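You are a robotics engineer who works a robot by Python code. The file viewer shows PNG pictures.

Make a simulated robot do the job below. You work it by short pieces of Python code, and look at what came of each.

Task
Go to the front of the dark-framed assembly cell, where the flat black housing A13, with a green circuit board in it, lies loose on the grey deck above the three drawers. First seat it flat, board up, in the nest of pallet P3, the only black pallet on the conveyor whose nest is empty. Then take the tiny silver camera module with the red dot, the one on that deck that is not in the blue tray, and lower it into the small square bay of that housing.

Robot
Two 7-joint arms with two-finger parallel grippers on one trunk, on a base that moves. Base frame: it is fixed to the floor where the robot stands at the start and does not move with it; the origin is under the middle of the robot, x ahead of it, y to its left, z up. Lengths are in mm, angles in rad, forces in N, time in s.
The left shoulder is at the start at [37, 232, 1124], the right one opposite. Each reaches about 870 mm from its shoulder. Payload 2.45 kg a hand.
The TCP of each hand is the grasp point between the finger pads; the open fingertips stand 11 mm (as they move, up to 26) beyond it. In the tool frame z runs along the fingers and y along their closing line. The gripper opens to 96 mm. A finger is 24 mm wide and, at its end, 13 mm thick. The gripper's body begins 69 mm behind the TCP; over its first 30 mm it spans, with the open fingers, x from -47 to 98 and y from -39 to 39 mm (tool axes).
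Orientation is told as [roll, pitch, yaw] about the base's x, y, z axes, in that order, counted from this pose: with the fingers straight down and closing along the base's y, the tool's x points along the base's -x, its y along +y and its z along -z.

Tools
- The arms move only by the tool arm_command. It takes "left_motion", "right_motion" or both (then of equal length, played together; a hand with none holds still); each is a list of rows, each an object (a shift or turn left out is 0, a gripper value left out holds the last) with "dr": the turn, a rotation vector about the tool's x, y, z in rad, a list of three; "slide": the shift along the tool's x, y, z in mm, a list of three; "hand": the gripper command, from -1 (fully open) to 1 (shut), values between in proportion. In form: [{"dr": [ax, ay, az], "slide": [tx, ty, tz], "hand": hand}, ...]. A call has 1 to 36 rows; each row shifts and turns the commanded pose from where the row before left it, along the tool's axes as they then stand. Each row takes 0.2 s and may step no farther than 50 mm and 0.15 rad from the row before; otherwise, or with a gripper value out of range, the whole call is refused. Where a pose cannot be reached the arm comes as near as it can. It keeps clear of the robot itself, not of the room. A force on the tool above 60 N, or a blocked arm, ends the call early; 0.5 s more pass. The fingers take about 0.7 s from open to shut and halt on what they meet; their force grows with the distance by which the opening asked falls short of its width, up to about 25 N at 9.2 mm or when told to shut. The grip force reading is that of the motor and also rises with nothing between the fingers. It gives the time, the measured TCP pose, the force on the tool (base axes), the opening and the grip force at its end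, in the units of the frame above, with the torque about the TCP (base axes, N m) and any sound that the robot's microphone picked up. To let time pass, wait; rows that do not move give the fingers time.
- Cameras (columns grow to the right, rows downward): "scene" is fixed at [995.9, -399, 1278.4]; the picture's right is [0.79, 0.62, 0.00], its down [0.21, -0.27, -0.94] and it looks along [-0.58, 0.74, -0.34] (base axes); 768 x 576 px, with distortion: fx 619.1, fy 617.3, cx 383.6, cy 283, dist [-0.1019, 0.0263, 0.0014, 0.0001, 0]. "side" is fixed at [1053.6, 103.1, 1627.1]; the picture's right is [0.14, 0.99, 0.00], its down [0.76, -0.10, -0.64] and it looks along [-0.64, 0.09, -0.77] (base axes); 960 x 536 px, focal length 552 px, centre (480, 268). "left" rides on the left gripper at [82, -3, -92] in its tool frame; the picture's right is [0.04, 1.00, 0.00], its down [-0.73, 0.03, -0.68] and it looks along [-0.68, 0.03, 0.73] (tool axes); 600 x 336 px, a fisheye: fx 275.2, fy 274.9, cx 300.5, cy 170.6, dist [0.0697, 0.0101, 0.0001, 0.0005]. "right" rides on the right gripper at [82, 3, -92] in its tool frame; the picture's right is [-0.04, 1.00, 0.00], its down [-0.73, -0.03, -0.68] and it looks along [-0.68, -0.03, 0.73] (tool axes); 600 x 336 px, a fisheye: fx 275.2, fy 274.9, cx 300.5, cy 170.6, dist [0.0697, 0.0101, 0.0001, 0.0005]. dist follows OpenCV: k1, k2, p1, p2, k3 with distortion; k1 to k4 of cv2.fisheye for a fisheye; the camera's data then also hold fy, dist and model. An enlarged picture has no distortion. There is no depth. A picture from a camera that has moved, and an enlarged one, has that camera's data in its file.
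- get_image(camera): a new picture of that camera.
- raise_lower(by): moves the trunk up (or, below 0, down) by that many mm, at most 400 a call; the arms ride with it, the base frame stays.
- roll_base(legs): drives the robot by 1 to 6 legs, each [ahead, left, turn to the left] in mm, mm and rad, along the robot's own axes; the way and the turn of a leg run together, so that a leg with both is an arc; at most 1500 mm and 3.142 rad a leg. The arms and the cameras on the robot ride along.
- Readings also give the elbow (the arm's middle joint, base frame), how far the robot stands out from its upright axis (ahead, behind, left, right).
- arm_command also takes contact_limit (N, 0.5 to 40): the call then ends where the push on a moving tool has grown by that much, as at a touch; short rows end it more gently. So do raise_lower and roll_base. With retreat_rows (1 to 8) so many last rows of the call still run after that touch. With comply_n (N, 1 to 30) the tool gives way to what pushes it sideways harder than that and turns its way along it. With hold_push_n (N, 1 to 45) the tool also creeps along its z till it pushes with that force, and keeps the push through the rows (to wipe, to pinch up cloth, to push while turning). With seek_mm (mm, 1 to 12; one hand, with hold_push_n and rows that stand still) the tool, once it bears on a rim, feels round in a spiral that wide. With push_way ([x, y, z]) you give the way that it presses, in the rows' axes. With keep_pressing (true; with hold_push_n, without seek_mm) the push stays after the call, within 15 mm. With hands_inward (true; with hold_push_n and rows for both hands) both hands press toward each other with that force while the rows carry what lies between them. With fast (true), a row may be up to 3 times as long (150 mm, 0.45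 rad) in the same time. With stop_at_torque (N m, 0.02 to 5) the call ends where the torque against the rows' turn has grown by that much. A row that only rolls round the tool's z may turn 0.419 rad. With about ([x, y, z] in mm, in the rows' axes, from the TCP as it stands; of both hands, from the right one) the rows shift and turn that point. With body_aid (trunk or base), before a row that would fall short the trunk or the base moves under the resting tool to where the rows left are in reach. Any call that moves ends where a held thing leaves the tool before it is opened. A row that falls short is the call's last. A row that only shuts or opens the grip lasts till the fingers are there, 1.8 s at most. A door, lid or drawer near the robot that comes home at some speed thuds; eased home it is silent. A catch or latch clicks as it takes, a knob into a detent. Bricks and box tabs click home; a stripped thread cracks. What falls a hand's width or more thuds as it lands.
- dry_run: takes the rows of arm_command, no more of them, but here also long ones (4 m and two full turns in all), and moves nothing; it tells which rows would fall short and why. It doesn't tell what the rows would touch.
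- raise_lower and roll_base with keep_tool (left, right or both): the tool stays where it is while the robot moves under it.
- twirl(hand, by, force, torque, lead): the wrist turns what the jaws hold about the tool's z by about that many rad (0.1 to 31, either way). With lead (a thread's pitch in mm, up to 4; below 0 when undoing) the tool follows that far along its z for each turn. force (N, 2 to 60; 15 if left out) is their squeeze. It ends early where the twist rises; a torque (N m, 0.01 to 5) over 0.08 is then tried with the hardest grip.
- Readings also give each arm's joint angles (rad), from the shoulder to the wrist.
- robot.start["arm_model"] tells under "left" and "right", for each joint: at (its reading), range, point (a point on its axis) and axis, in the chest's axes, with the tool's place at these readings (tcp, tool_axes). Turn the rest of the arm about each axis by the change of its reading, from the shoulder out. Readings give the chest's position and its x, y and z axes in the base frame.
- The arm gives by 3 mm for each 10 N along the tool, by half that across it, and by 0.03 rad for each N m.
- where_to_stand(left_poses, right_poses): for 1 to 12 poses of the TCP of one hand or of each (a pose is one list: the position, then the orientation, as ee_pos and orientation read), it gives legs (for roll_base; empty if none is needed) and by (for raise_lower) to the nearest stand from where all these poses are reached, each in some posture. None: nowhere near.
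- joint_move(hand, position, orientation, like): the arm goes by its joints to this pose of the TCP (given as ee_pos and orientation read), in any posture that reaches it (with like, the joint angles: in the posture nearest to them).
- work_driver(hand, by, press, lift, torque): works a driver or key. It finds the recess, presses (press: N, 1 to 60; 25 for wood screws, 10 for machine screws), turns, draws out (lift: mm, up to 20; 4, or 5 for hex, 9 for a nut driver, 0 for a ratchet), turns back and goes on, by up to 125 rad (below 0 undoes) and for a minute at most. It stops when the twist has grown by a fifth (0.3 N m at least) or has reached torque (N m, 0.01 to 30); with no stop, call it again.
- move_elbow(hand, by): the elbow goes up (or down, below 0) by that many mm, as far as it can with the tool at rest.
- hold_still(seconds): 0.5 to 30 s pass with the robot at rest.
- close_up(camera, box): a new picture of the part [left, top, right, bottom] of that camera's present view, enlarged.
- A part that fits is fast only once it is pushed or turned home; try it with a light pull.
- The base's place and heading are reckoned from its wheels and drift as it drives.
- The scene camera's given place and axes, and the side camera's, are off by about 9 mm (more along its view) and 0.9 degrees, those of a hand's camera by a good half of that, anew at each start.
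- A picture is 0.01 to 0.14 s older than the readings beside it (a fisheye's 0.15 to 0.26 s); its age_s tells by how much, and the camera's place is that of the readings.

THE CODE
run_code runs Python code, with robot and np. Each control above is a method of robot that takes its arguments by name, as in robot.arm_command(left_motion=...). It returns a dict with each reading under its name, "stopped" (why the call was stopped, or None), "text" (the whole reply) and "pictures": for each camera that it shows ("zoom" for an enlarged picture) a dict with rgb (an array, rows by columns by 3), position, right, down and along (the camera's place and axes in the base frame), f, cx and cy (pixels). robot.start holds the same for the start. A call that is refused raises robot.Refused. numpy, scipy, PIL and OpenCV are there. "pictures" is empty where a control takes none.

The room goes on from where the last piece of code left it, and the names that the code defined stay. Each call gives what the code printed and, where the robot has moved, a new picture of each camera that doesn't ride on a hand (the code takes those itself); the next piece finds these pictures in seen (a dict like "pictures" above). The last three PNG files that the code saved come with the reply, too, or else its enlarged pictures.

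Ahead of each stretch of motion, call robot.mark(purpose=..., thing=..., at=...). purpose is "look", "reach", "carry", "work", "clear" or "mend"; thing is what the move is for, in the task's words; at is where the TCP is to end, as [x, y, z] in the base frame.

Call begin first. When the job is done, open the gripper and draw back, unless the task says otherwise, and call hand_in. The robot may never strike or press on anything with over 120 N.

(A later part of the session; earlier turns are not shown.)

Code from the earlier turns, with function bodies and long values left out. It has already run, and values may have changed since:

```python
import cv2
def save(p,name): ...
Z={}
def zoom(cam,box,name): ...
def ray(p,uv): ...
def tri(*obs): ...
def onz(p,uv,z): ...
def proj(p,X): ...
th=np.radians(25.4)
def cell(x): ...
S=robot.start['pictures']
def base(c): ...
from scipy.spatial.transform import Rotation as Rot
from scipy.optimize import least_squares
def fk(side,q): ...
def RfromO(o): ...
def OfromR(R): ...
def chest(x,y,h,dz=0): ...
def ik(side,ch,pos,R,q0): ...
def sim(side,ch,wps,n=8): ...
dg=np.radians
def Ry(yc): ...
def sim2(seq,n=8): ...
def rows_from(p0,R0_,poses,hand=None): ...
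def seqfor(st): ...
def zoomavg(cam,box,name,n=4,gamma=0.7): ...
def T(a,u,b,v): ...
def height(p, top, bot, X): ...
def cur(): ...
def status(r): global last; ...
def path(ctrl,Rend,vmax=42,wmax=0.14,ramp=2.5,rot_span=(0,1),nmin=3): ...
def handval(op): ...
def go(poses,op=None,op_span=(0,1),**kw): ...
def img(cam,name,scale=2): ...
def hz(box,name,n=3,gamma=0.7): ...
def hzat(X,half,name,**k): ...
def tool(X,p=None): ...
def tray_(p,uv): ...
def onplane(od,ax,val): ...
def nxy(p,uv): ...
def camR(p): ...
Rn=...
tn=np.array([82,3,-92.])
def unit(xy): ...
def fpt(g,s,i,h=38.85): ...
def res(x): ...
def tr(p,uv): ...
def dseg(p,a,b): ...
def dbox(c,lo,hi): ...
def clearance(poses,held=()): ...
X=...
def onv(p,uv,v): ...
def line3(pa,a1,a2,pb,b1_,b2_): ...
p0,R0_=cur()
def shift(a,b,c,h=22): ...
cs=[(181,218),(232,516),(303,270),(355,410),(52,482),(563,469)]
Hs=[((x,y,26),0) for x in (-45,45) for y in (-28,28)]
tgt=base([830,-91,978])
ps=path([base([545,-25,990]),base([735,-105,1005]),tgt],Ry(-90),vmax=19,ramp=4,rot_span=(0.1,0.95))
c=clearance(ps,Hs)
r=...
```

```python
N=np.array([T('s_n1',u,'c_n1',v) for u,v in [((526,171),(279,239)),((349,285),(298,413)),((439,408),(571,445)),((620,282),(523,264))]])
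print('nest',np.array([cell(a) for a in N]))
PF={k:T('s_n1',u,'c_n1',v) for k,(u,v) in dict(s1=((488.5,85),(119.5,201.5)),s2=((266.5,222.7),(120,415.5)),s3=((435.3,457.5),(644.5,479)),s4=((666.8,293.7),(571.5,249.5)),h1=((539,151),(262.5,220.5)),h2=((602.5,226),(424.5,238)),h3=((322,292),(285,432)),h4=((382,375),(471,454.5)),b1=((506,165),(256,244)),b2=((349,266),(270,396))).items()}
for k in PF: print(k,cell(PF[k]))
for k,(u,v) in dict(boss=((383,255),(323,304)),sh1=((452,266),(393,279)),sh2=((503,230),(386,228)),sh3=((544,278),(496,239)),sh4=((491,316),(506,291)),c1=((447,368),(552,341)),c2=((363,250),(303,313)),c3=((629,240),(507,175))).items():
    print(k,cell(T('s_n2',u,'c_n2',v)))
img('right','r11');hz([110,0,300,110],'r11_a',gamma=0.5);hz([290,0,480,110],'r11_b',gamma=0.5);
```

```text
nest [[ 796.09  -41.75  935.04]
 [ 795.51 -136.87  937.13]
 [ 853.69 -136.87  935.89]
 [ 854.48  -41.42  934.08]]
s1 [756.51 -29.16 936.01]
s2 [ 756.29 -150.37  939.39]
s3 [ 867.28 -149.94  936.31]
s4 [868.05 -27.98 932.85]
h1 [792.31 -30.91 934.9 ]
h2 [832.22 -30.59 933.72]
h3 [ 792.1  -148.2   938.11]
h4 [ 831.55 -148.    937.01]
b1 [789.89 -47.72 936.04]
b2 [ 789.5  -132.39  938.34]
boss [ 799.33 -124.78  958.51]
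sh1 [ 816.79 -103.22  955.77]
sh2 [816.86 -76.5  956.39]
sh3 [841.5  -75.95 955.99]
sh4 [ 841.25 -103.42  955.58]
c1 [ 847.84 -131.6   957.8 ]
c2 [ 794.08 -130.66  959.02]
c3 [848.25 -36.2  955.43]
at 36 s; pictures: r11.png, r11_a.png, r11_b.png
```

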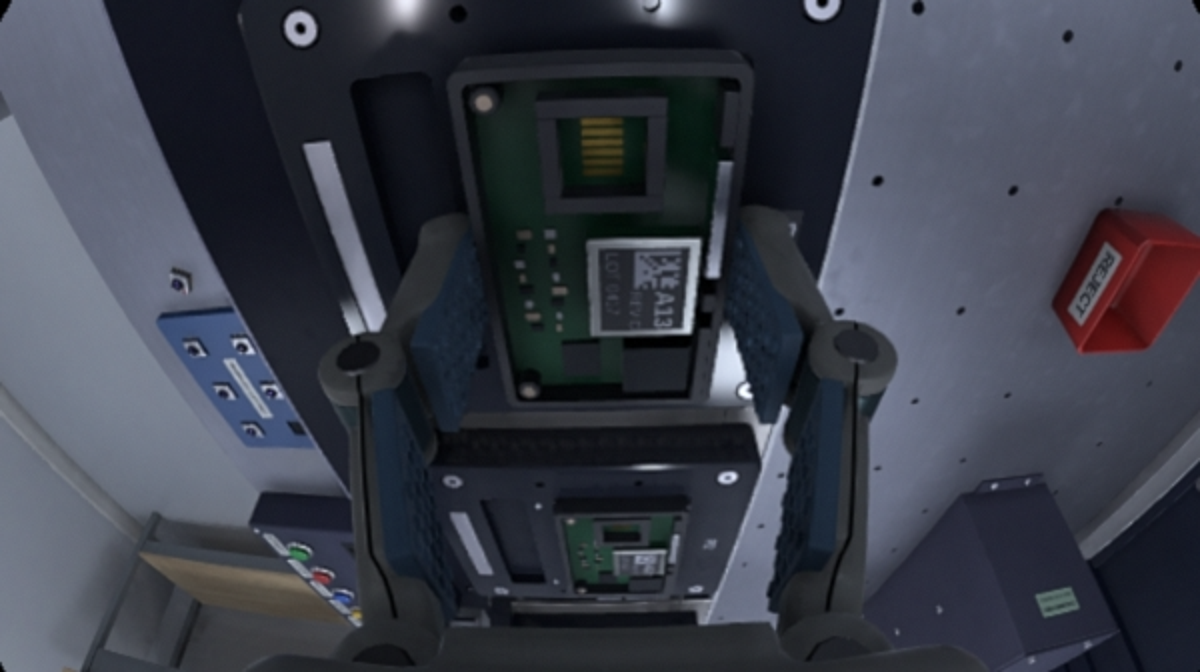

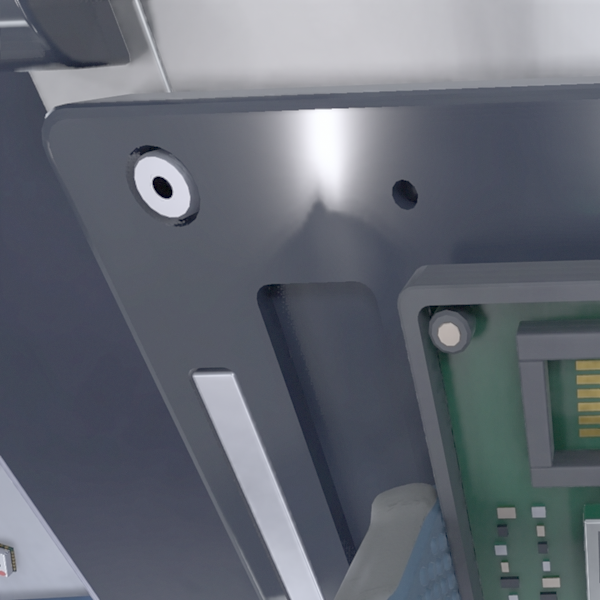

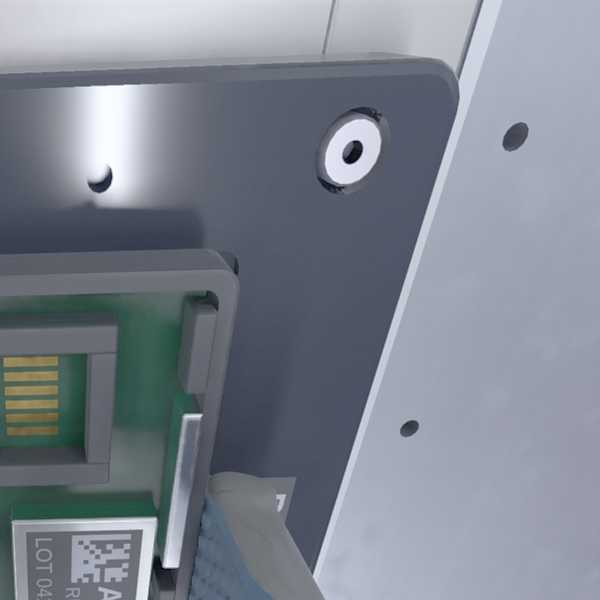

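```python
PAR={};OBS=[]
def par(n,x0,sig): x0=np.atleast_1d(np.array(x0,float));PAR[n]=dict(x=x0.copy(),x0=x0,sig=np.ones_like(x0)*np.array(sig,float))
def rv(w): return cv2.Rodrigues(np.asarray(w,float))[0]
def Rz(a): c,s=np.cos(a),np.sin(a);return np.array([[c,-s,0],[s,c,0],[0,0,1]])
par('scene',[0]*6,[14]*3+[.02]*3);par('side',[0]*6,[14]*3+[.02]*3);par('eye',[0]*6,[8]*3+[.01]*3)
FIX={k:(np.array(S[k]['position']),camR(S[k])) for k in ('scene','side')};STOP={}
def stop(n,pic): STOP[n]=(Z[pic]['tcp'],Z[pic]['R']);par(n,[0]*6,[.8]*3+[.003]*3)
for n,pic in dict(T2='r2_h',T3='r3_h',T4='r4_h',T7='r7_h',T8='r8_h',T11='r11_h').items(): stop(n,pic)
def TP(X,n): p,R=STOP[n];return p+X[n][:3],rv(X[n][3:])@R
def CAM(X,n):
    if n in FIX: p,R=FIX[n];return p+X[n][:3],R@rv(X[n][3:])
    p,R=TP(X,n);return p+R@(tn+X['eye'][:3]),R@Rn@rv(X['eye'][3:])
def ob(cam,pic,uv,fn,sig=1.0,tag=''): OBS.append((cam,nxy(Z[pic],uv),Z[pic]['f']/sig,fn,(pic,uv,tag)))
# housing in its own axes: x toward the bay, y toward the bosses, z=0 at the rim
par('Hsz',[92,55,11],5);par('Hboss',[40,-40,21.5,-.5],5);par('Hsh',[-19,8,-21,4,-1],5);par('Hbay',[26,0,12,8.4,0,6],5)
par('HA',[501,226,dg(5)],30);par('HB',[508,221,dg(22)],30);par('HB2',[508,221,dg(22)],30);par('Hz',794,30)
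def HL(X,k):
    b=X['Hboss'];s=X['Hsh'];y=X['Hbay'];L,W,H=X['Hsz']
    if k=='b2': return np.array([b[0],b[2],b[3]])
    if k=='b1': return np.array([b[1],b[2],b[3]])
    sx,sy=[1 if c=='+' else -1 for c in k[1:3]]
    if k[0]=='s': return np.array([s[1] if sx>0 else s[0],s[3] if sy>0 else s[2],s[4]])
    if k[0]=='o': return np.array([y[0]+sx*y[2],y[1]+sy*y[2],y[4]])
    if k[0]=='i': return np.array([y[0]+sx*y[3],y[1]+sy*y[3],y[4]])
    if k[0]=='f': return np.array([y[0]+sx*y[3],y[1]+sy*y[3],y[4]-y[5]])
    if k[0]=='r': return np.array([sx*L/2,sy*W/2,0])
    if k[0]=='u': return np.array([sx*L/2,sy*W/2,-H])
def HP(X,st):
    if st in ('HA','HB','HB2'): return np.r_[X[st][:2],X['Hz']],Rz(X[st][2])
    if st=='HN': return X[st][:3],Rz(X[st][3])
    p,R=HP(X,'HB2');a,A=TP(X,'T8');b,B=TP(X,st);return b+B@A.T@(p-a),B@A.T@R
def hp(st,*ks):
    def fn(X):
        key='_h'+st
        if key not in X: X[key]=HP(X,st)
        p,R=X[key];return [p+R@HL(X,k) for k in ks]
    return fn
def hobs(cam,pic,st,d,sig=1.0):
    for k,uv in d.items() if isinstance(d,dict) else d: ob(cam,pic,uv,hp(st,*k.split()),sig,k)
hobs('side','s_h','HA',{'b1':(513,137),'b2':(585,358),'s--':(390,217),'s-+':(472,203),'s++':(494,279),'s+-':(412,294)})
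hobs('scene','c_h','HA',{'b1':(274,170),'b2':(601,283),'s-+':(303,236),'s++':(419,275)})
hobs('side','s_bay','HA',{'o--':(350,172),'o-+':(558,134),'o++':(614,311),'o+-':(402,353),'i--':(389,194),'i-+':(535,167),'i++':(573,290),'i+-':(425,319),'b2':(698,297),'s++':(470,98),'r+- r++':(520,381),'u+- u++':(520,429)},1.5)
hobs('scene','c_bay','HA',{'o--':(189,288),'o-+':(319,183),'o++':(518,255),'o+-':(394,366),'i--':(238,282),'i-+':(329,208),'i++':(467,258),'i+-':(381,336),'b2':(568,213),'s++':(214,202),'f-+':(329,258)},1.5)
hobs('T2','r2_h','HA',{'b1':(144,205),'s-+':(286,157),'s--':(419,244),'s+-':(484,87)})
hobs('T3','r3_h','HA',{'b1':(187,545),'s-+':(287,430),'s--':(444,426),'s+-':(455,239),'s++':(278,243),'i-+':(239,162),'i--':(366,158),'i++':(228,9),'i+-':(369,4),'o-+':(214,193),'o--':(393,187),'r++ r-+':(69,0),'r-+ r++':(152,560),'r-- r+-':(479,555),'r+- r--':(526,0),'r-- r-+':(300,573)})
hobs('T4','r4_h','HA',{'b1':(233,486),'b2':(178,161),'s-+':(296,426),'s--':(396,424),'s+-':(406,321),'s++':(291,324),'i-+':(264,278),'i--':(349,275),'i++':(258,184),'i+-':(352,181),'r++ r-+':(136,140),'r-+ r++':(211,493),'r-- r+-':(413,490),'r+- r--':(471,125),'r-- r-+':(312,500),'r++ r+-':(300,116)})
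hobs('side','s_h2','HB',{'b1':(462,78),'b2':(660,350),'s--':(339,226),'s-+':(440,181),'s++':(505,273),'s+-':(404,320)})
hobs('scene','c_h2','HB',{'b1':(189,188),'b2':(660,266),'s-+':(273,265),'s++':(437,292),'o-+':(496,273),'o++':(643,296),'i-+':(513,289),'i++':(615,305)})
hobs('T7','r7_h','HB',{'b1':(235,503),'b2':(190,217),'s-+':(295,450),'s--':(388,448),'s+-':(396,357),'s++':(291,360),'r++ r-+':(152.5,200),'r-+ r++':(215,511),'r-- r+-':(405,508),'r+- r--':(454.5,190),'r-- r-+':(310,517),'r++ r+-':(300,179)})
inh={'b1':(232,516),'b2':(180.5,219),'s-+':(293,463),'s--':(391,461),'s+-':(401,366),'s++':(288,369)}
hobs('T8','r8_h','HB2',inh)
hobs('scene','c_g5','HB2',{'b1':(189,203),'b2':(662,280)})
hobs('side','s_n2','T11',{'b1':(383,255),'s-+':(452,266),'s++':(503,230),'s+-':(544,278),'s--':(491,316)})
hobs('scene','c_n2','T11',{'b1':(323,304),'b2':(305,164.5),'s-+':(393,279),'s++':(386,228),'s+-':(496,239),'s--':(506,291),'i++':(361,178),'i+-':(431,186),'i-+':(364,205),'i--':(437,213)})
# pallet in its own axes (x ahead into the cell, y along the belt), origin in the nest's middle at the top face
par('PP',[783,273,935,th],30)
for k in PF: par('P'+k,(cell(PF[k])-[825,-89.3,0])[:2],10)
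par('Pz',[0,0.7],3);par('Nsz',[58.5,95],10)
def PL(X,k):
    if k[0]=='n': return np.array([X['Nsz'][0]/2*(1 if k[1]=='+' else -1),X['Nsz'][1]/2*(1 if k[2]=='+' else -1),0])
    return np.r_[X['P'+k],{'s':X['Pz'][0],'h':0,'b':X['Pz'][1]}[k[0]]]
def pp(*ks): return lambda X:[X['PP'][:3]+Rz(X['PP'][3])@PL(X,k) for k in ks]
def pobs(cam,pic,d,sig=1.0):
    for k,uv in d.items() if isinstance(d,dict) else d: ob(cam,pic,uv,pp(*k.split()),sig,k)
pobs('side','s_n1',dict(s1=(488.5,85),s2=(266.5,222.7),s3=(435.3,457.5),s4=(666.8,293.7),h1=(539,151),h2=(602.5,226),h3=(322,292),h4=(382,375),b1=(506,165),b2=(349,266)),.7)
pobs('scene','c_n1',dict(s1=(119.5,201.5),s2=(120,415.5),s3=(644.5,479),s4=(571.5,249.5),h1=(262.5,220.5),h2=(424.5,238),h3=(285,432),h4=(471,454.5),b1=(256,244),b2=(270,396)),.7)
pobs('side','s_n1',{'n-+':(526,171),'n--':(349,285),'n+-':(439,408),'n++':(620,282)},3)
pobs('scene','c_n1',{'n-+':(279,239),'n--':(298,413),'n+-':(571,445),'n++':(523,264)},3)
pobs('T11','r11_a',dict(s1=(162.5,187.5),h1=(405,195)));pobs('T11','r11_b',dict(s4=(352.5,152.5),h2=(99.5,178.5)))
pobs('T11','r11_h',dict(s3=(446,515)),2)
# knuckles
par('Kx',13,3)
def kn(st,s_):
    if 'K'+st not in PAR: par('K'+st,[45,-24],20)
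    def fn(X): p,R=TP(X,st);return [p+R@np.array([s_[0]*X['Kx'][0],s_[1]*X['K'+st][0],X['K'+st][1]])]
    return fn
for cam,pic,st,s_,uv in [('T3','r3_fl','T3',(1,-1),(141,385)),('T3','r3_fr','T3',(1,1),(422,373)),('scene','c_g1','T3',(1,1),(273,126)),('side','s_g1','T3',(1,1),(310,157)),('side','s_g1','T3',(1,-1),(689,90)),
  ('scene','c_g2','T4',(1,1),(251,244)),('scene','c_g2','T4',(1,-1),(541,35)),('side','s_g2','T4',(1,1),(323,257)),('side','s_g2','T4',(1,-1),(668,196)),('T4','r4_h','T4',(1,-1),(14,492)),
  ('T11','r11_h','T11',(1,-1),(52.5,481.5)),('T11','r11_h','T11',(1,1),(563.5,469)),('scene','c_n2','T11',(-1,-1),(249.5,99.5)),('scene','c_n2','T11',(-1,1),(621,136.5)),('side','s_n2','T11',(-1,1),(553,313))]:
    ob(cam,pic,uv,kn(st,s_),1.2,'kn')
def resid(X,detail=False):
    cams={};out=[]
    for cam,xy,w,fn,tag in OBS:
        if cam not in cams: cams[cam]=CAM(X,cam)
        p,R=cams[cam];q=[(a-p)@R for a in fn(X)]
        if len(q)==1: e=(q[0][:2]/q[0][2]-xy)*w
        else:
            a,b=q[0][:2]/q[0][2],q[1][:2]/q[1][2];d=b-a;e=np.array([(d[0]*(xy[1]-a[1])-d[1]*(xy[0]-a[0]))/np.hypot(*d)*w])
        out.append(e)
    return out if detail else np.concatenate(out)
def solve(show=2.5):
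    global X,COV,IDX
    names=list(PAR);n=np.cumsum([0]+[len(PAR[k]['x']) for k in names]);IDX={k:slice(n[i],n[i+1]) for i,k in enumerate(names)}
    x0=np.concatenate([PAR[k]['x0'] for k in names]);sg=np.concatenate([PAR[k]['sig'] for k in names])
    un=lambda x:{k:x[IDX[k]] for k in names}
    s=least_squares(lambda x:np.r_[resid(un(x)),(x-x0)/sg],np.concatenate([PAR[k]['x'] for k in names]),loss='soft_l1',f_scale=2.0,x_scale='jac',max_nfev=25)
    X=un(s.x);COV=np.linalg.inv(s.jac.T@s.jac)
    for k in names: PAR[k]['x']=X[k].copy()
    d=resid(dict(X),True);print('rms',np.sqrt(np.mean(np.concatenate(d)**2)),s.nfev)
    for e,o in zip(d,OBS):
        if np.abs(e).max()>show: print('  ',o[4],e)
def show(*ks):
    for k in ks: print(k,np.array2string(X[k],precision=3),'+-',np.array2string(np.sqrt(np.diag(COV))[IDX[k]],precision=3))
import time;t0=time.time();solve();print(time.time()-t0)
show(*PAR)
def rel_nest(st):
    p,R=HP(X,st);A=Rz(X['PP'][3]);print('housing in nest axes',A.T@(p-X['PP'][:3]),np.degrees(Rot.from_matrix(A.T@R@Rz(-np.pi/2)).as_rotvec()))
rel_nest('T11')
```

```text
rms 3.0094524863729553 25
   ('r2_h', (144, 205), 'b1') [ 3.39 -0.93]
   ('r3_h', (300, 573), 'r-- r-+') [-27.76]
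   ('r4_h', (178, 161), 'b2') [-0.38  2.9 ]
   ('r4_h', (312, 500), 'r-- r-+') [-15.13]
   ('s_h2', (462, 78), 'b1') [ 3.47 -0.01]
   ('c_h2', (189, 188), 'b1') [-3.51  0.67]
   ('c_h2', (660, 266), 'b2') [ 2.7  -1.17]
   ('c_h2', (273, 265), 's-+') [-4.1  0.7]
   ('r7_h', (310, 517), 'r-- r-+') [-14.26]
   ('r8_h', (180.5, 219), 'b2') [-0.07  6.26]
   ('r8_h', (293, 463), 's-+') [-0.15 -2.66]
   ('r8_h', (391, 461), 's--') [-2.3  -2.99]
   ('c_g5', (662, 280), 'b2') [ 5.68 -0.7 ]
   ('s_n2', (383, 255), 'b1') [ 0.52 -2.52]
   ('c_n2', (393, 279), 's-+') [ 4.48 -2.35]
   ('c_n2', (386, 228), 's++') [ 2.77 -0.75]
   ('c_n2', (506, 291), 's--') [ 4.02 -2.59]
   ('s_n1', (266.5, 222.7), 's2') [ 6.64 -0.16]
   ('s_n1', (435.3, 457.5), 's3') [-0.72 -9.11]
   ('s_n1', (382, 375), 'h4') [ 1.02 -5.29]
   ('c_n1', (119.5, 201.5), 's1') [-5.41 -1.48]
   ('c_n1', (120, 415.5), 's2') [-0.8   9.52]
   ('c_n1', (571.5, 249.5), 's4') [10.1  -6.68]
   ('c_n1', (424.5, 238), 'h2') [ 3.92 -3.45]
   ('c_n1', (285, 432), 'h3') [-0.05 10.99]
   ('c_n1', (471, 454.5), 'h4') [0.32 5.65]
   ('c_n1', (270, 396), 'b2') [0.16 3.99]
   ('r11_h', (446, 515), 's3') [ 0.44 -3.66]
   ('c_g1', (273, 126), 'kn') [-4.07 -3.56]
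   ('s_g1', (310, 157), 'kn') [2.66 2.8 ]
   ('s_g1', (689, 90), 'kn') [1.44 5.23]
   ('c_g2', (251, 244), 'kn') [-6.11  1.53]
   ('c_g2', (541, 35), 'kn') [ 1.79 -4.85]
   ('s_g2', (323, 257), 'kn') [2.69 1.22]
   ('s_g2', (668, 196), 'kn') [6.99 1.39]
   ('r4_h', (14, 492), 'kn') [-5.   -1.37]
   ('r11_h', (52.5, 481.5), 'kn') [0.97 2.62]
   ('c_n2', (249.5, 99.5), 'kn') [2.01 3.73]
   ('c_n2', (621, 136.5), 'kn') [5.35 0.12]
   ('s_n2', (553, 313), 'kn') [-14.03   4.48]
4.142833709716797
scene [ 2.148 -1.445  0.907  0.001  0.001  0.   ] +- [4.556 5.047 6.131 0.003 0.004 0.002]
side [-0.807  0.434 -5.642 -0.002  0.001 -0.006] +- [4.503 3.39  6.944 0.003 0.003 0.003]
eye [-4.754 -0.805  5.481 -0.015 -0.002 -0.002] +- [0.962 0.499 5.608 0.004 0.004 0.001]
T2 [-4.2   -0.79  -0.436 -0.003  0.012 -0.   ] +- [2.846 0.779 0.8   0.003 0.009 0.003]
T3 [-6.88  -0.179 -0.502 -0.013 -0.014  0.004] +- [2.978 0.498 0.541 0.004 0.005 0.002]
T4 [-9.735  0.325 -0.719 -0.012  0.     0.004] +- [2.976 0.518 0.524 0.006 0.003 0.002]
T7 [-10.194  -1.961  -1.494   0.001  -0.003  -0.   ] +- [2.952 0.508 0.559 0.003 0.003 0.003]
T8 [-8.324 -1.713  0.23  -0.003  0.    -0.002] +- [2.946 0.556 0.548 0.003 0.003 0.003]
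T11 [-7.743 -0.527 -7.901 -0.013 -0.004  0.005] +- [3.203 0.768 1.369 0.005 0.003 0.003]
Hsz [86.031 55.749  9.245] +- [3.039 0.51  0.566]
Hboss [ 36.796 -41.8    21.45    0.764] +- [1.533 1.563 0.171 0.805]
Hsh [-21.877   5.562 -20.73    3.691   0.452] +- [1.535 1.521 0.16  0.093 0.797]
Hbay [24.56   0.057 11.984  8.384  0.615  5.608] +- [1.522 0.079 0.091 0.063 0.796 0.189]
HA [499.679 226.272   0.082] +- [3.301 0.562 0.004]
HB [505.698 221.582   0.367] +- [3.255 0.774 0.004]
HB2 [506.612 221.824   0.376] +- [3.261 0.821 0.005]
Hz [795.514] +- [5.821]
PP [785.068 273.519 935.677   0.44 ] +- [3.198 1.066 5.608 0.007]
Ps1 [-68.147  60.305] +- [0.764 0.884]
Ps2 [-67.106 -58.334] +- [0.693 1.131]
Ps3 [ 42.767 -58.856] +- [0.591 0.811]
Ps4 [44.086 59.434] +- [0.678 0.786]
Ph1 [-32.03  57.9 ] +- [0.589 0.762]
Ph2 [ 8.01  57.532] +- [0.565 0.729]
Ph3 [-31.604 -57.395] +- [0.548 0.85 ]
Ph4 [  7.463 -56.856] +- [0.505 0.794]
Pb1 [-34.156  40.058] +- [0.524 0.874]
Pb2 [-34.283 -42.103] +- [0.497 0.811]
Pz [0.453 1.677] +- [0.268 0.41 ]
Nsz [58.062 92.851] +- [0.766 1.289]
Kx [17.919] +- [0.837]
KT3 [ 51.423 -31.58 ] +- [0.434 5.667]
KT4 [ 47.023 -27.831] +- [0.534 5.673]
KT11 [ 40.005 -26.809] +- [0.37  5.684]
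housing in nest axes [-3.19  7.09 21.14] [-0.63  0.41 -0.34]
at 36 s; pictures: none, as the robot has not moved
```

```python
def solve(showres=2.5,its=12):
    global X,COV,IDX
    names=list(PAR);n=np.cumsum([0]+[len(PAR[k]['x']) for k in names]);IDX={k:slice(n[i],n[i+1]) for i,k in enumerate(names)}
    x0=np.concatenate([PAR[k]['x0'] for k in names]);sg=np.concatenate([PAR[k]['sig'] for k in names])
    un=lambda x:{k:x[IDX[k]] for k in names}
    x=np.concatenate([PAR[k]['x'] for k in names])
    for it in range(its):
        f=resid(un(x));w=(1+(f/2)**2)**-0.25 if it>1 else np.ones_like(f)
        J=np.zeros((len(f),len(x)))
        for j in range(len(x)):
            y=x.copy();y[j]+=1e-5;J[:,j]=(resid(un(y))-f)/1e-5
        A=np.vstack([J*w[:,None],np.diag(1/sg)]);b=np.r_[f*w,(x-x0)/sg]
        x=x-np.linalg.lstsq(A,b,rcond=None)[0]
    X=un(x);COV=np.linalg.inv(A.T@A)
    for k in names: PAR[k]['x']=X[k].copy()
    d=resid(dict(X),True);print('rms',np.sqrt(np.mean(np.concatenate(d)**2)))
    for e,o in zip(d,OBS):
        if np.abs(e).max()>showres: print('  ',o[4],e)
solve();show(*PAR);rel_nest('T11')
```

```text
rms 0.7990162792501762
   ('c_bay', (394, 366), 'o+-') [-0.93 -3.24]
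   ('c_n2', (393, 279), 's-+') [ 3.87 -1.72]
   ('s_g2', (323, 257), 'kn') [ 2.69 -0.58]
scene [ 12.695 -22.358   9.586   0.003   0.007  -0.014] +- [1.956 2.264 5.415 0.001 0.002 0.001]
side [ 6.911 -3.416 -3.386 -0.001  0.004 -0.008] +- [1.646 2.009 5.721 0.002 0.002 0.002]
eye [-10.282  -2.307   5.307  -0.      0.01   -0.005] +- [0.357 0.345 5.316 0.002 0.003 0.001]
T2 [-0.757  0.659  0.065  0.001  0.002 -0.001] +- [0.594 0.598 0.697 0.002 0.003 0.002]
T3 [ 2.183 -0.33   0.96  -0.001 -0.007 -0.   ] +- [0.401 0.382 0.405 0.002 0.002 0.002]
T4 [-0.139  0.401  0.581  0.001  0.003  0.001] +- [0.394 0.391 0.411 0.002 0.002 0.002]
T7 [-0.952 -0.184 -0.162  0.001  0.001  0.001] +- [0.394 0.385 0.433 0.003 0.003 0.002]
T8 [-0.86  -0.447 -0.469 -0.001  0.004  0.001] +- [0.41  0.411 0.421 0.003 0.002 0.003]
T11 [ 0.45  -0.013 -1.002  0.    -0.001  0.001] +- [0.694 0.658 0.544 0.002 0.002 0.002]
Hsz [91.49  55.943 10.092] +- [0.4   0.272 0.422]
Hboss [ 39.795 -39.363  21.497   0.314] +- [0.304 0.314 0.106 0.478]
Hsh [-19.415   8.057 -20.817   3.676  -0.171] +- [0.296 0.289 0.099 0.083 0.473]
Hbay [27.271 -0.029 12.126  8.458  0.07   5.63 ] +- [0.294 0.071 0.049 0.036 0.472 0.187]
HA [502.161 226.079   0.089] +- [0.524 0.406 0.003]
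HB [508.396 220.732   0.379] +- [0.51  0.418 0.003]
HB2 [508.625 220.871   0.384] +- [0.524 0.443 0.004]
Hz [795.812] +- [5.379]
PP [795.684 271.798 943.11    0.438] +- [0.77  0.817 5.336 0.006]
Ps1 [-69.408  59.563] +- [0.535 0.699]
Ps2 [-69.066 -59.493] +- [0.51  0.741]
Ps3 [ 43.071 -59.722] +- [0.481 0.64 ]
Ps4 [42.902 59.369] +- [0.508 0.622]
Ph1 [-33.301  57.456] +- [0.493 0.592]
Ph2 [ 6.817 57.287] +- [0.481 0.56 ]
Ph3 [-32.821 -57.475] +- [0.467 0.619]
Ph4 [  7.07  -57.524] +- [0.455 0.58 ]
Pb1 [-35.524  40.88 ] +- [0.436 0.656]
Pb2 [-35.519 -42.03 ] +- [0.413 0.648]
Pz [0.254 0.7  ] +- [0.147 0.226]
Nsz [58.843 93.92 ] +- [0.616 1.056]
Kx [12.931] +- [0.277]
KT3 [ 51.615 -30.687] +- [0.203 5.331]
KT4 [ 46.361 -27.004] +- [0.207 5.334]
KT11 [ 40.831 -25.231] +- [0.177 5.335]
housing in nest axes [-4.32  4.47 21.67] [ 0.27  0.01 -0.17]
at 36 s; pictures: none, as the robot has not moved
```

```python
def step(dw,n=3,drw=(0,0,0),still=0,hand=None,**kw):
    """eased small move by dw (base axes)"""
    p0,R0_=cur();w=np.minimum(np.arange(n)+1,np.arange(n)[::-1]+1).clip(0,2).astype(float);w/=w.sum()
    rows=[{'slide':(R0_.T@np.array(dw,float)*a).tolist(),'dr':(R0_.T@np.array(drw,float)*a).tolist()} for a in w]+[{} for _ in range(still)]
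    r=robot.arm_command(right_motion=rows,**kw);status(r);return r
A=Rz(X['PP'][3]);dw=A@np.array([4.3,-4.5,-8.5])
robot.mark(purpose='carry',thing='housing A13',at=(cur()[0]+dw).tolist())
r=step(dw,n=4,drw=(0,0,dg(0.15)),still=1)
hz([130,0,470,220],'r12_h',gamma=0.5)
zoomavg('scene',[545,325,645,400],'c_n3',gamma=0.45)
zoomavg('side',[525,400,635,490],'s_n3',gamma=0.45);
```

```text
t 36.9 stopped None | pos [794.7 271.1 969.8] cell [834.16 -95.98 969.8 ] rpy [  0.     0.17 -64.97] yawc -90.37 F [0.0, -0.2, -0.6] T [0.02, 0.0, 0.01] open 55.9 grip 14.6
   q [2.011, 1.222, -1.92, 1.068, -1.457, 1.613, -0.925] elbow [ 558.49 -260.87 1165.  ] chest [52.7, 22.1, 1122.0]
at 37 s; pictures: scene, side, r12_h.png, c_n3.png, s_n3.png
```

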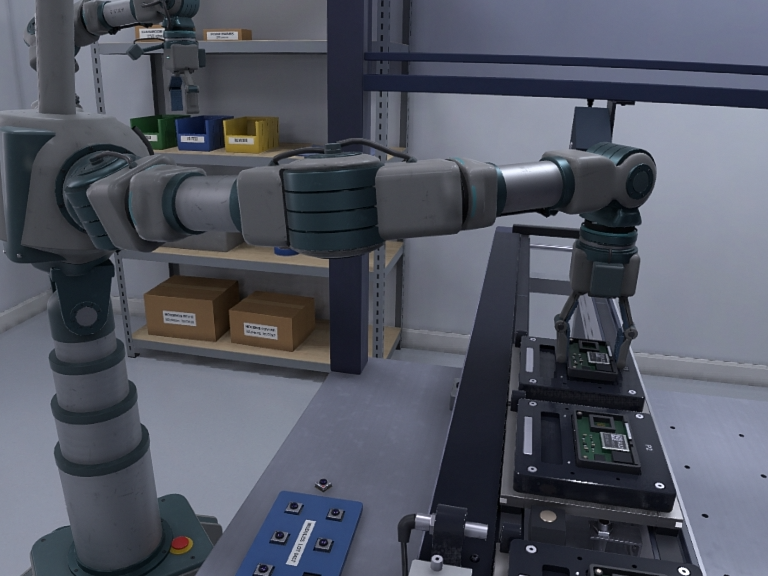

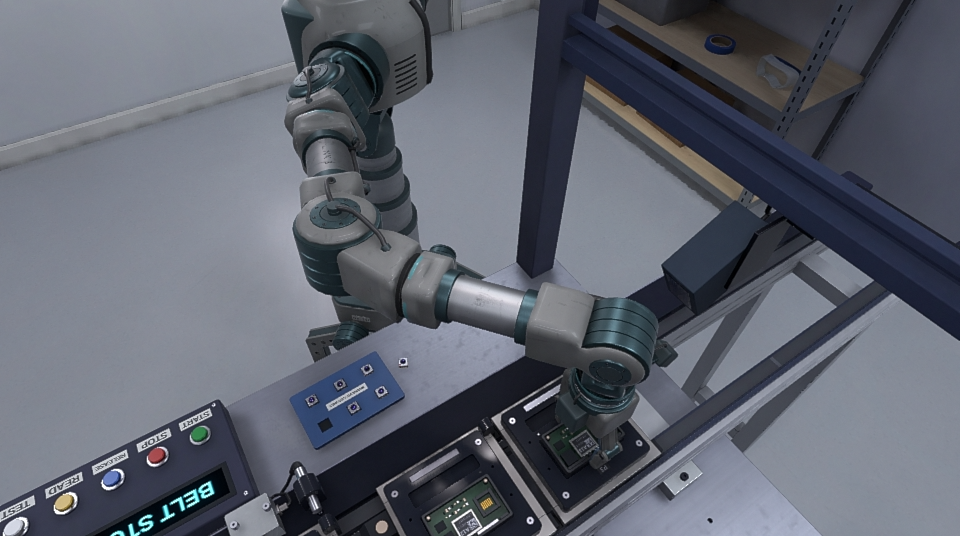

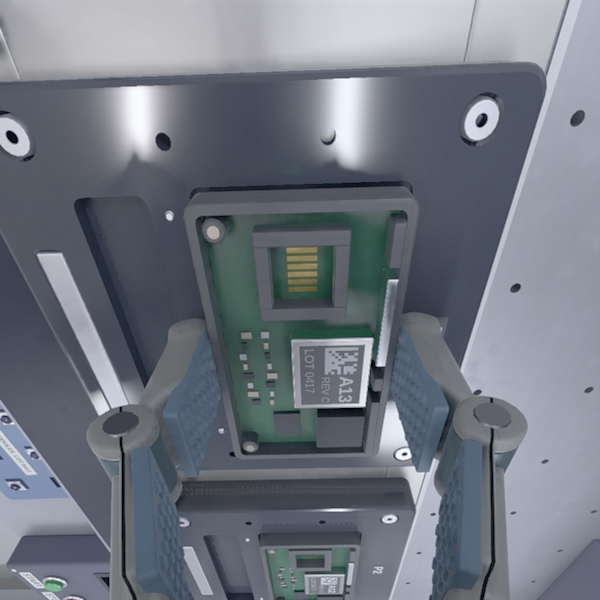

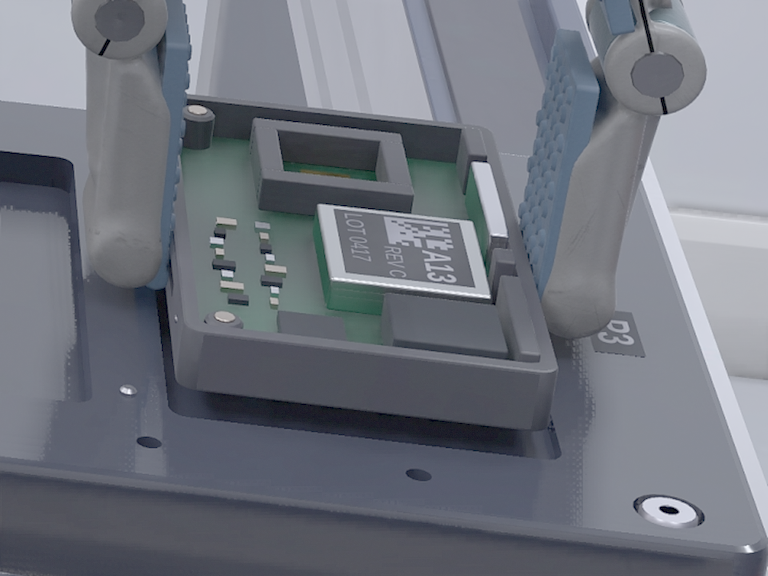

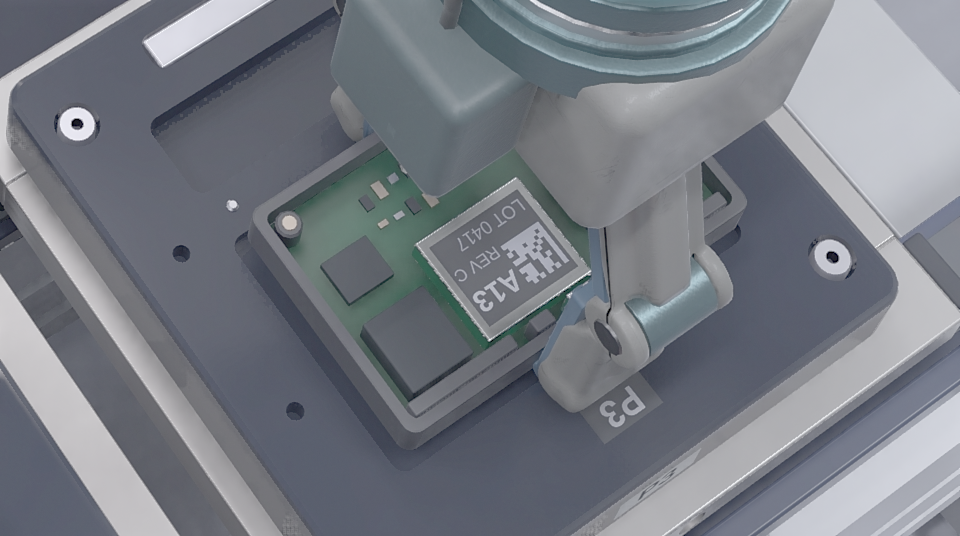

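```python
stop('T12','r12_h')
pobs('T12','r12_h',dict(s1=(11.5,136.5),h1=(163.5,142),h2=(328,137),s4=(481.5,120.5),b1=(169,215.5),b2=(221,430.5),s3=(404.5,454)))
hobs('side','s_n3','T12',{'b1':(289,223),'s-+':(415,244),'s++':(515,177),'s--':(490,340)})
hobs('scene','c_n3','T12',{'b1':(224.5,316.5),'b2':(197,110.5),'s++':(316,204),'s+-':(473,221),'i++':(278,131),'i+-':(380,141),'i-+':(283,171),'i--':(388,183)})
pobs('scene','c_n3',[('n-- n+-',(200,417)),('n-- n+-',(530,458)),('n-- n-+',(165,380)),('n+- n++',(555,430))],1.5)
def kn2(st,kst,s_):
    def fn(X): p,R=TP(X,st);return [p+R@np.array([s_[0]*X['Kx'][0],s_[1]*X['K'+kst][0],X['K'+kst][1]])]
    return fn
ob('scene','c_n3',(119,20),kn2('T12','T11',(-1,-1)),1.5,'kn');ob('scene','c_n3',(657,75),kn2('T12','T11',(-1,1)),1.5,'kn');ob('side','s_n3',(607,338),kn2('T12','T11',(-1,1)),1.5,'kn')
solve(its=6);show('Hsz','Nsz','eye');rel_nest('T11');rel_nest('T12')
```

```text
rms 0.8081308862076032
   ('c_bay', (394, 366), 'o+-') [-0.88 -3.18]
   ('c_n2', (393, 279), 's-+') [ 3.75 -1.65]
   ('s_g2', (323, 257), 'kn') [ 2.62 -0.58]
Hsz [91.339 55.842 10.067] +- [0.374 0.259 0.421]
Nsz [58.839 94.024] +- [0.328 0.875]
eye [-10.032  -2.408   5.107  -0.      0.011  -0.005] +- [0.298 0.312 5.309 0.002 0.003 0.001]
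housing in nest axes [-4.42  4.37 21.74] [ 0.1  -0.08 -0.09]
housing in nest axes [-0.57  0.8  13.49] [ 0.21  0.08 -0.08]
at 37 s; pictures: none, as the robot has not moved
```

```python
p0,R0_=cur();A=Rz(X['PP'][3]);lat=R0_.T@A@np.array([0.5,-0.7,0])
robot.mark(purpose='carry',thing='housing A13',at=(p0+A@np.array([0.5,-0.7,-5])).tolist())
rows=[{'slide':[lat[0]/2,lat[1]/2,1.2]}]*2+[{'slide':[0,0,0.8]}]*7
r=robot.arm_command(right_motion=rows,contact_limit=3.0);status(r)
hz([130,0,470,220],'r13_h',gamma=0.5)
zoomavg('scene',[545,325,645,400],'c_n4',gamma=0.45)
zoomavg('side',[525,400,635,490],'s_n4',gamma=0.45);
```

```text
t 38.9 stopped stopped in row 7 (right hand): the force on the tool changed by as much as was asked; the commanded pose now lies on the row's line, as far along as the tool got | pos [796.  270.9 965.8] cell [835.25 -96.72 965.8 ] rpy [  0.     0.17 -64.97] yawc -90.37 F [-0.2, -0.7, 0.4] T [0.02, -0.06, -0.02] open 55.9 grip 15.0
   q [2.002, 1.225, -1.92, 1.066, -1.457, 1.604, -0.929] elbow [ 559.47 -263.   1160.7 ] chest [52.5, 21.9, 1122.0]
at 39 s; pictures: scene, side, r13_h.png, c_n4.png, s_n4.png
```

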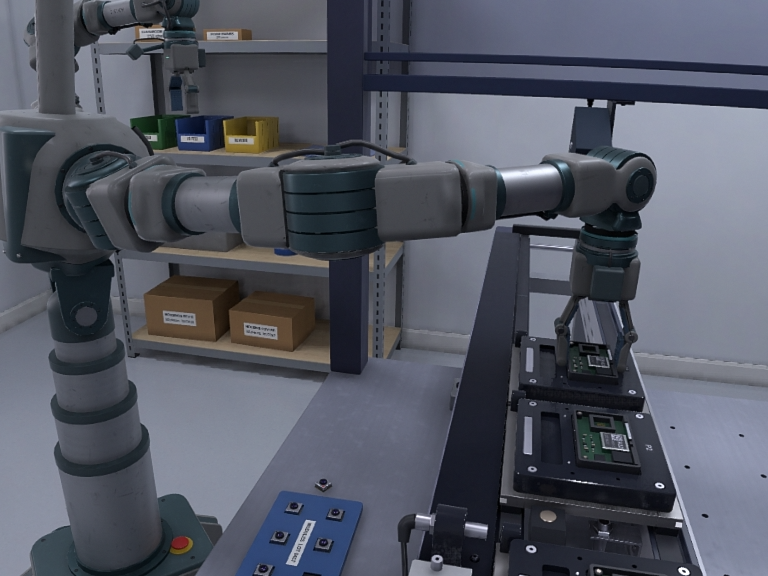

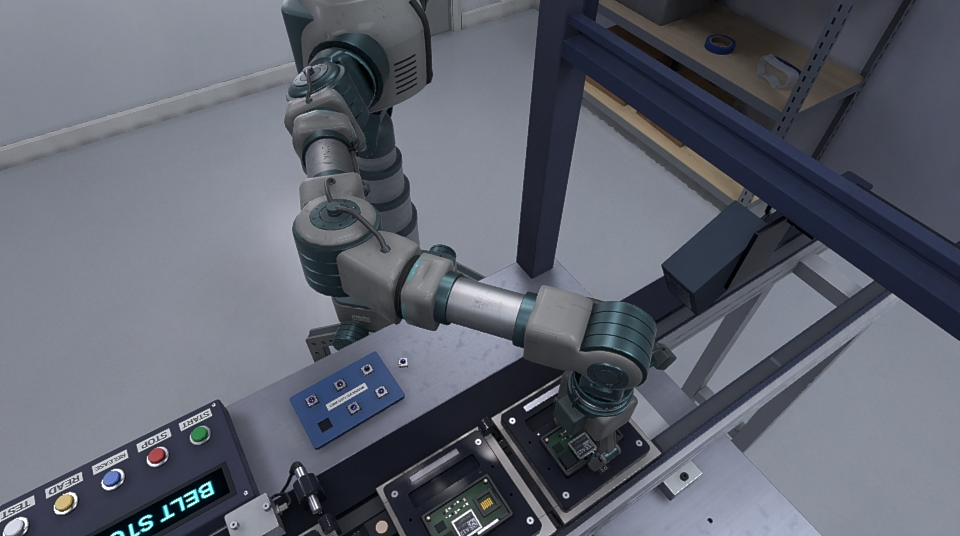

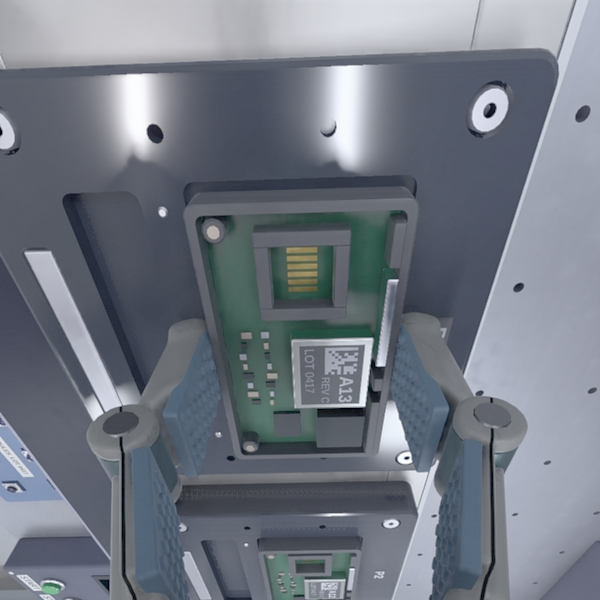

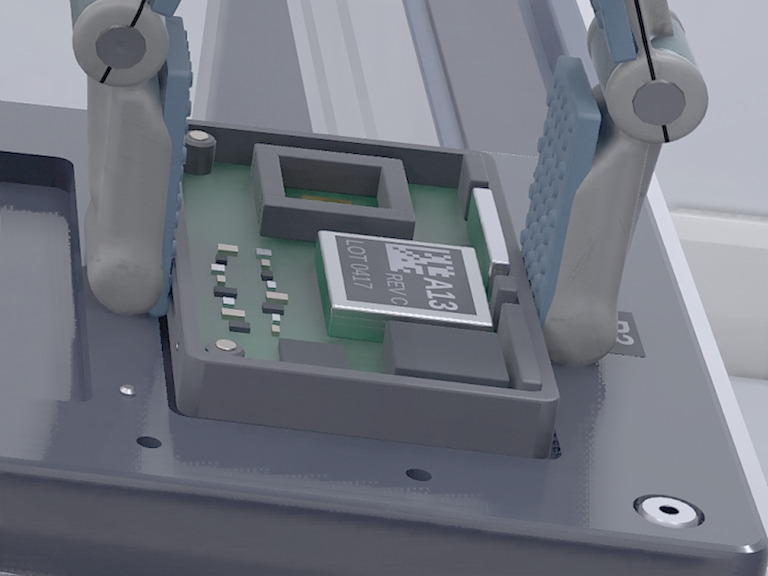

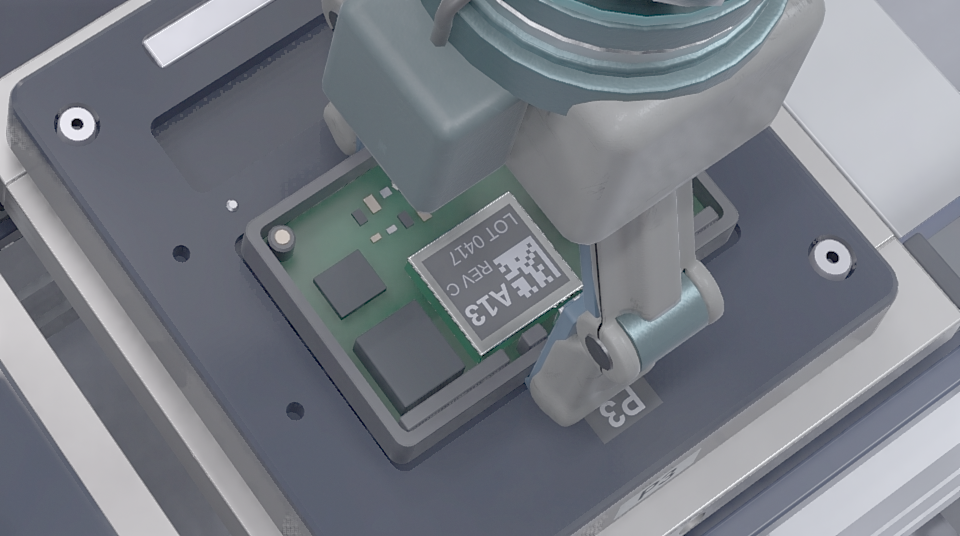

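```python
stop('T13','r13_h')
pobs('T13','r13_h',dict(h1=(155,133.5),h2=(328.5,128),s4=(490,110),b1=(163,211.5),s3=(405.5,457.5)))
hobs('side','s_n4','T13',{'b1':(282,237),'s-+':(408,258),'s++':(507,191),'s--':(482,354),'s+-':(583,285)})
hobs('scene','c_n4','T13',{'b1':(226,344),'b2':(198.5,135.5),'s++':(318,230),'s+-':(475,247),'i++':(280,156),'i+-':(382,166),'i-+':(285,197),'i--':(390,209)})
ob('scene','c_n4',(121,47),kn2('T13','T11',(-1,-1)),1.5,'kn');ob('scene','c_n4',(659,102.5),kn2('T13','T11',(-1,1)),1.5,'kn');ob('side','s_n4',(598,353),kn2('T13','T11',(-1,1)),1.5,'kn')
solve(its=5);rel_nest('T13');print('tip beyond TCP at touch',TP(X,'T13')[0][2]-X['PP'][2],'knuckle z',X['KT11'][1])
robot.mark(purpose='clear',thing='housing A13',at=(cur()[0]+[0,0,1]).tolist())
r=robot.arm_command(right_motion=[{'hand':handval(56),'slide':[0,0,-0.3]},{'hand':handval(61)},{'hand':handval(67),'slide':[0,0,-0.7]},{}]);status(r);print([l for l in r['text'].split('\n') if 'heard' in l])
hz([130,0,470,220],'r14_h',gamma=0.5)
zoomavg('scene',[545,325,645,400],'c_n5',gamma=0.45)
zoomavg('side',[525,400,635,490],'s_n5',gamma=0.45);
```

```text
rms 0.7922182996753627
   ('c_bay', (394, 366), 'o+-') [-0.75 -3.16]
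   ('r3_h', (278, 243), 's++') [0.51 2.52]
   ('c_n2', (393, 279), 's-+') [ 3.74 -1.68]
   ('s_g1', (689, 90), 'kn') [-0.96  2.62]
   ('s_g2', (323, 257), 'kn') [ 2.57 -0.48]
housing in nest axes [-0.01 -1.24  9.77] [ 0.14  0.06 -0.04]
tip beyond TCP at touch 22.702230946654822 knuckle z -25.300983333190047
t 40.2 stopped None | pos [795.3 271.  965.3] cell [834.66 -96.33 965.3 ] rpy [ -0.17   0.11 -64.63] yawc -90.03 F [0.3, -0.1, 0.1] T [0.03, -0.01, -0.01] open 66.7 grip 0.1
   q [2.0, 1.222, -1.918, 1.059, -1.456, 1.607, -0.935] elbow [ 558.89 -265.16 1161.  ] chest [52.6, 22.1, 1122.0]
[]
at 40 s; pictures: scene, side, r14_h.png, c_n5.png, s_n5.png
```

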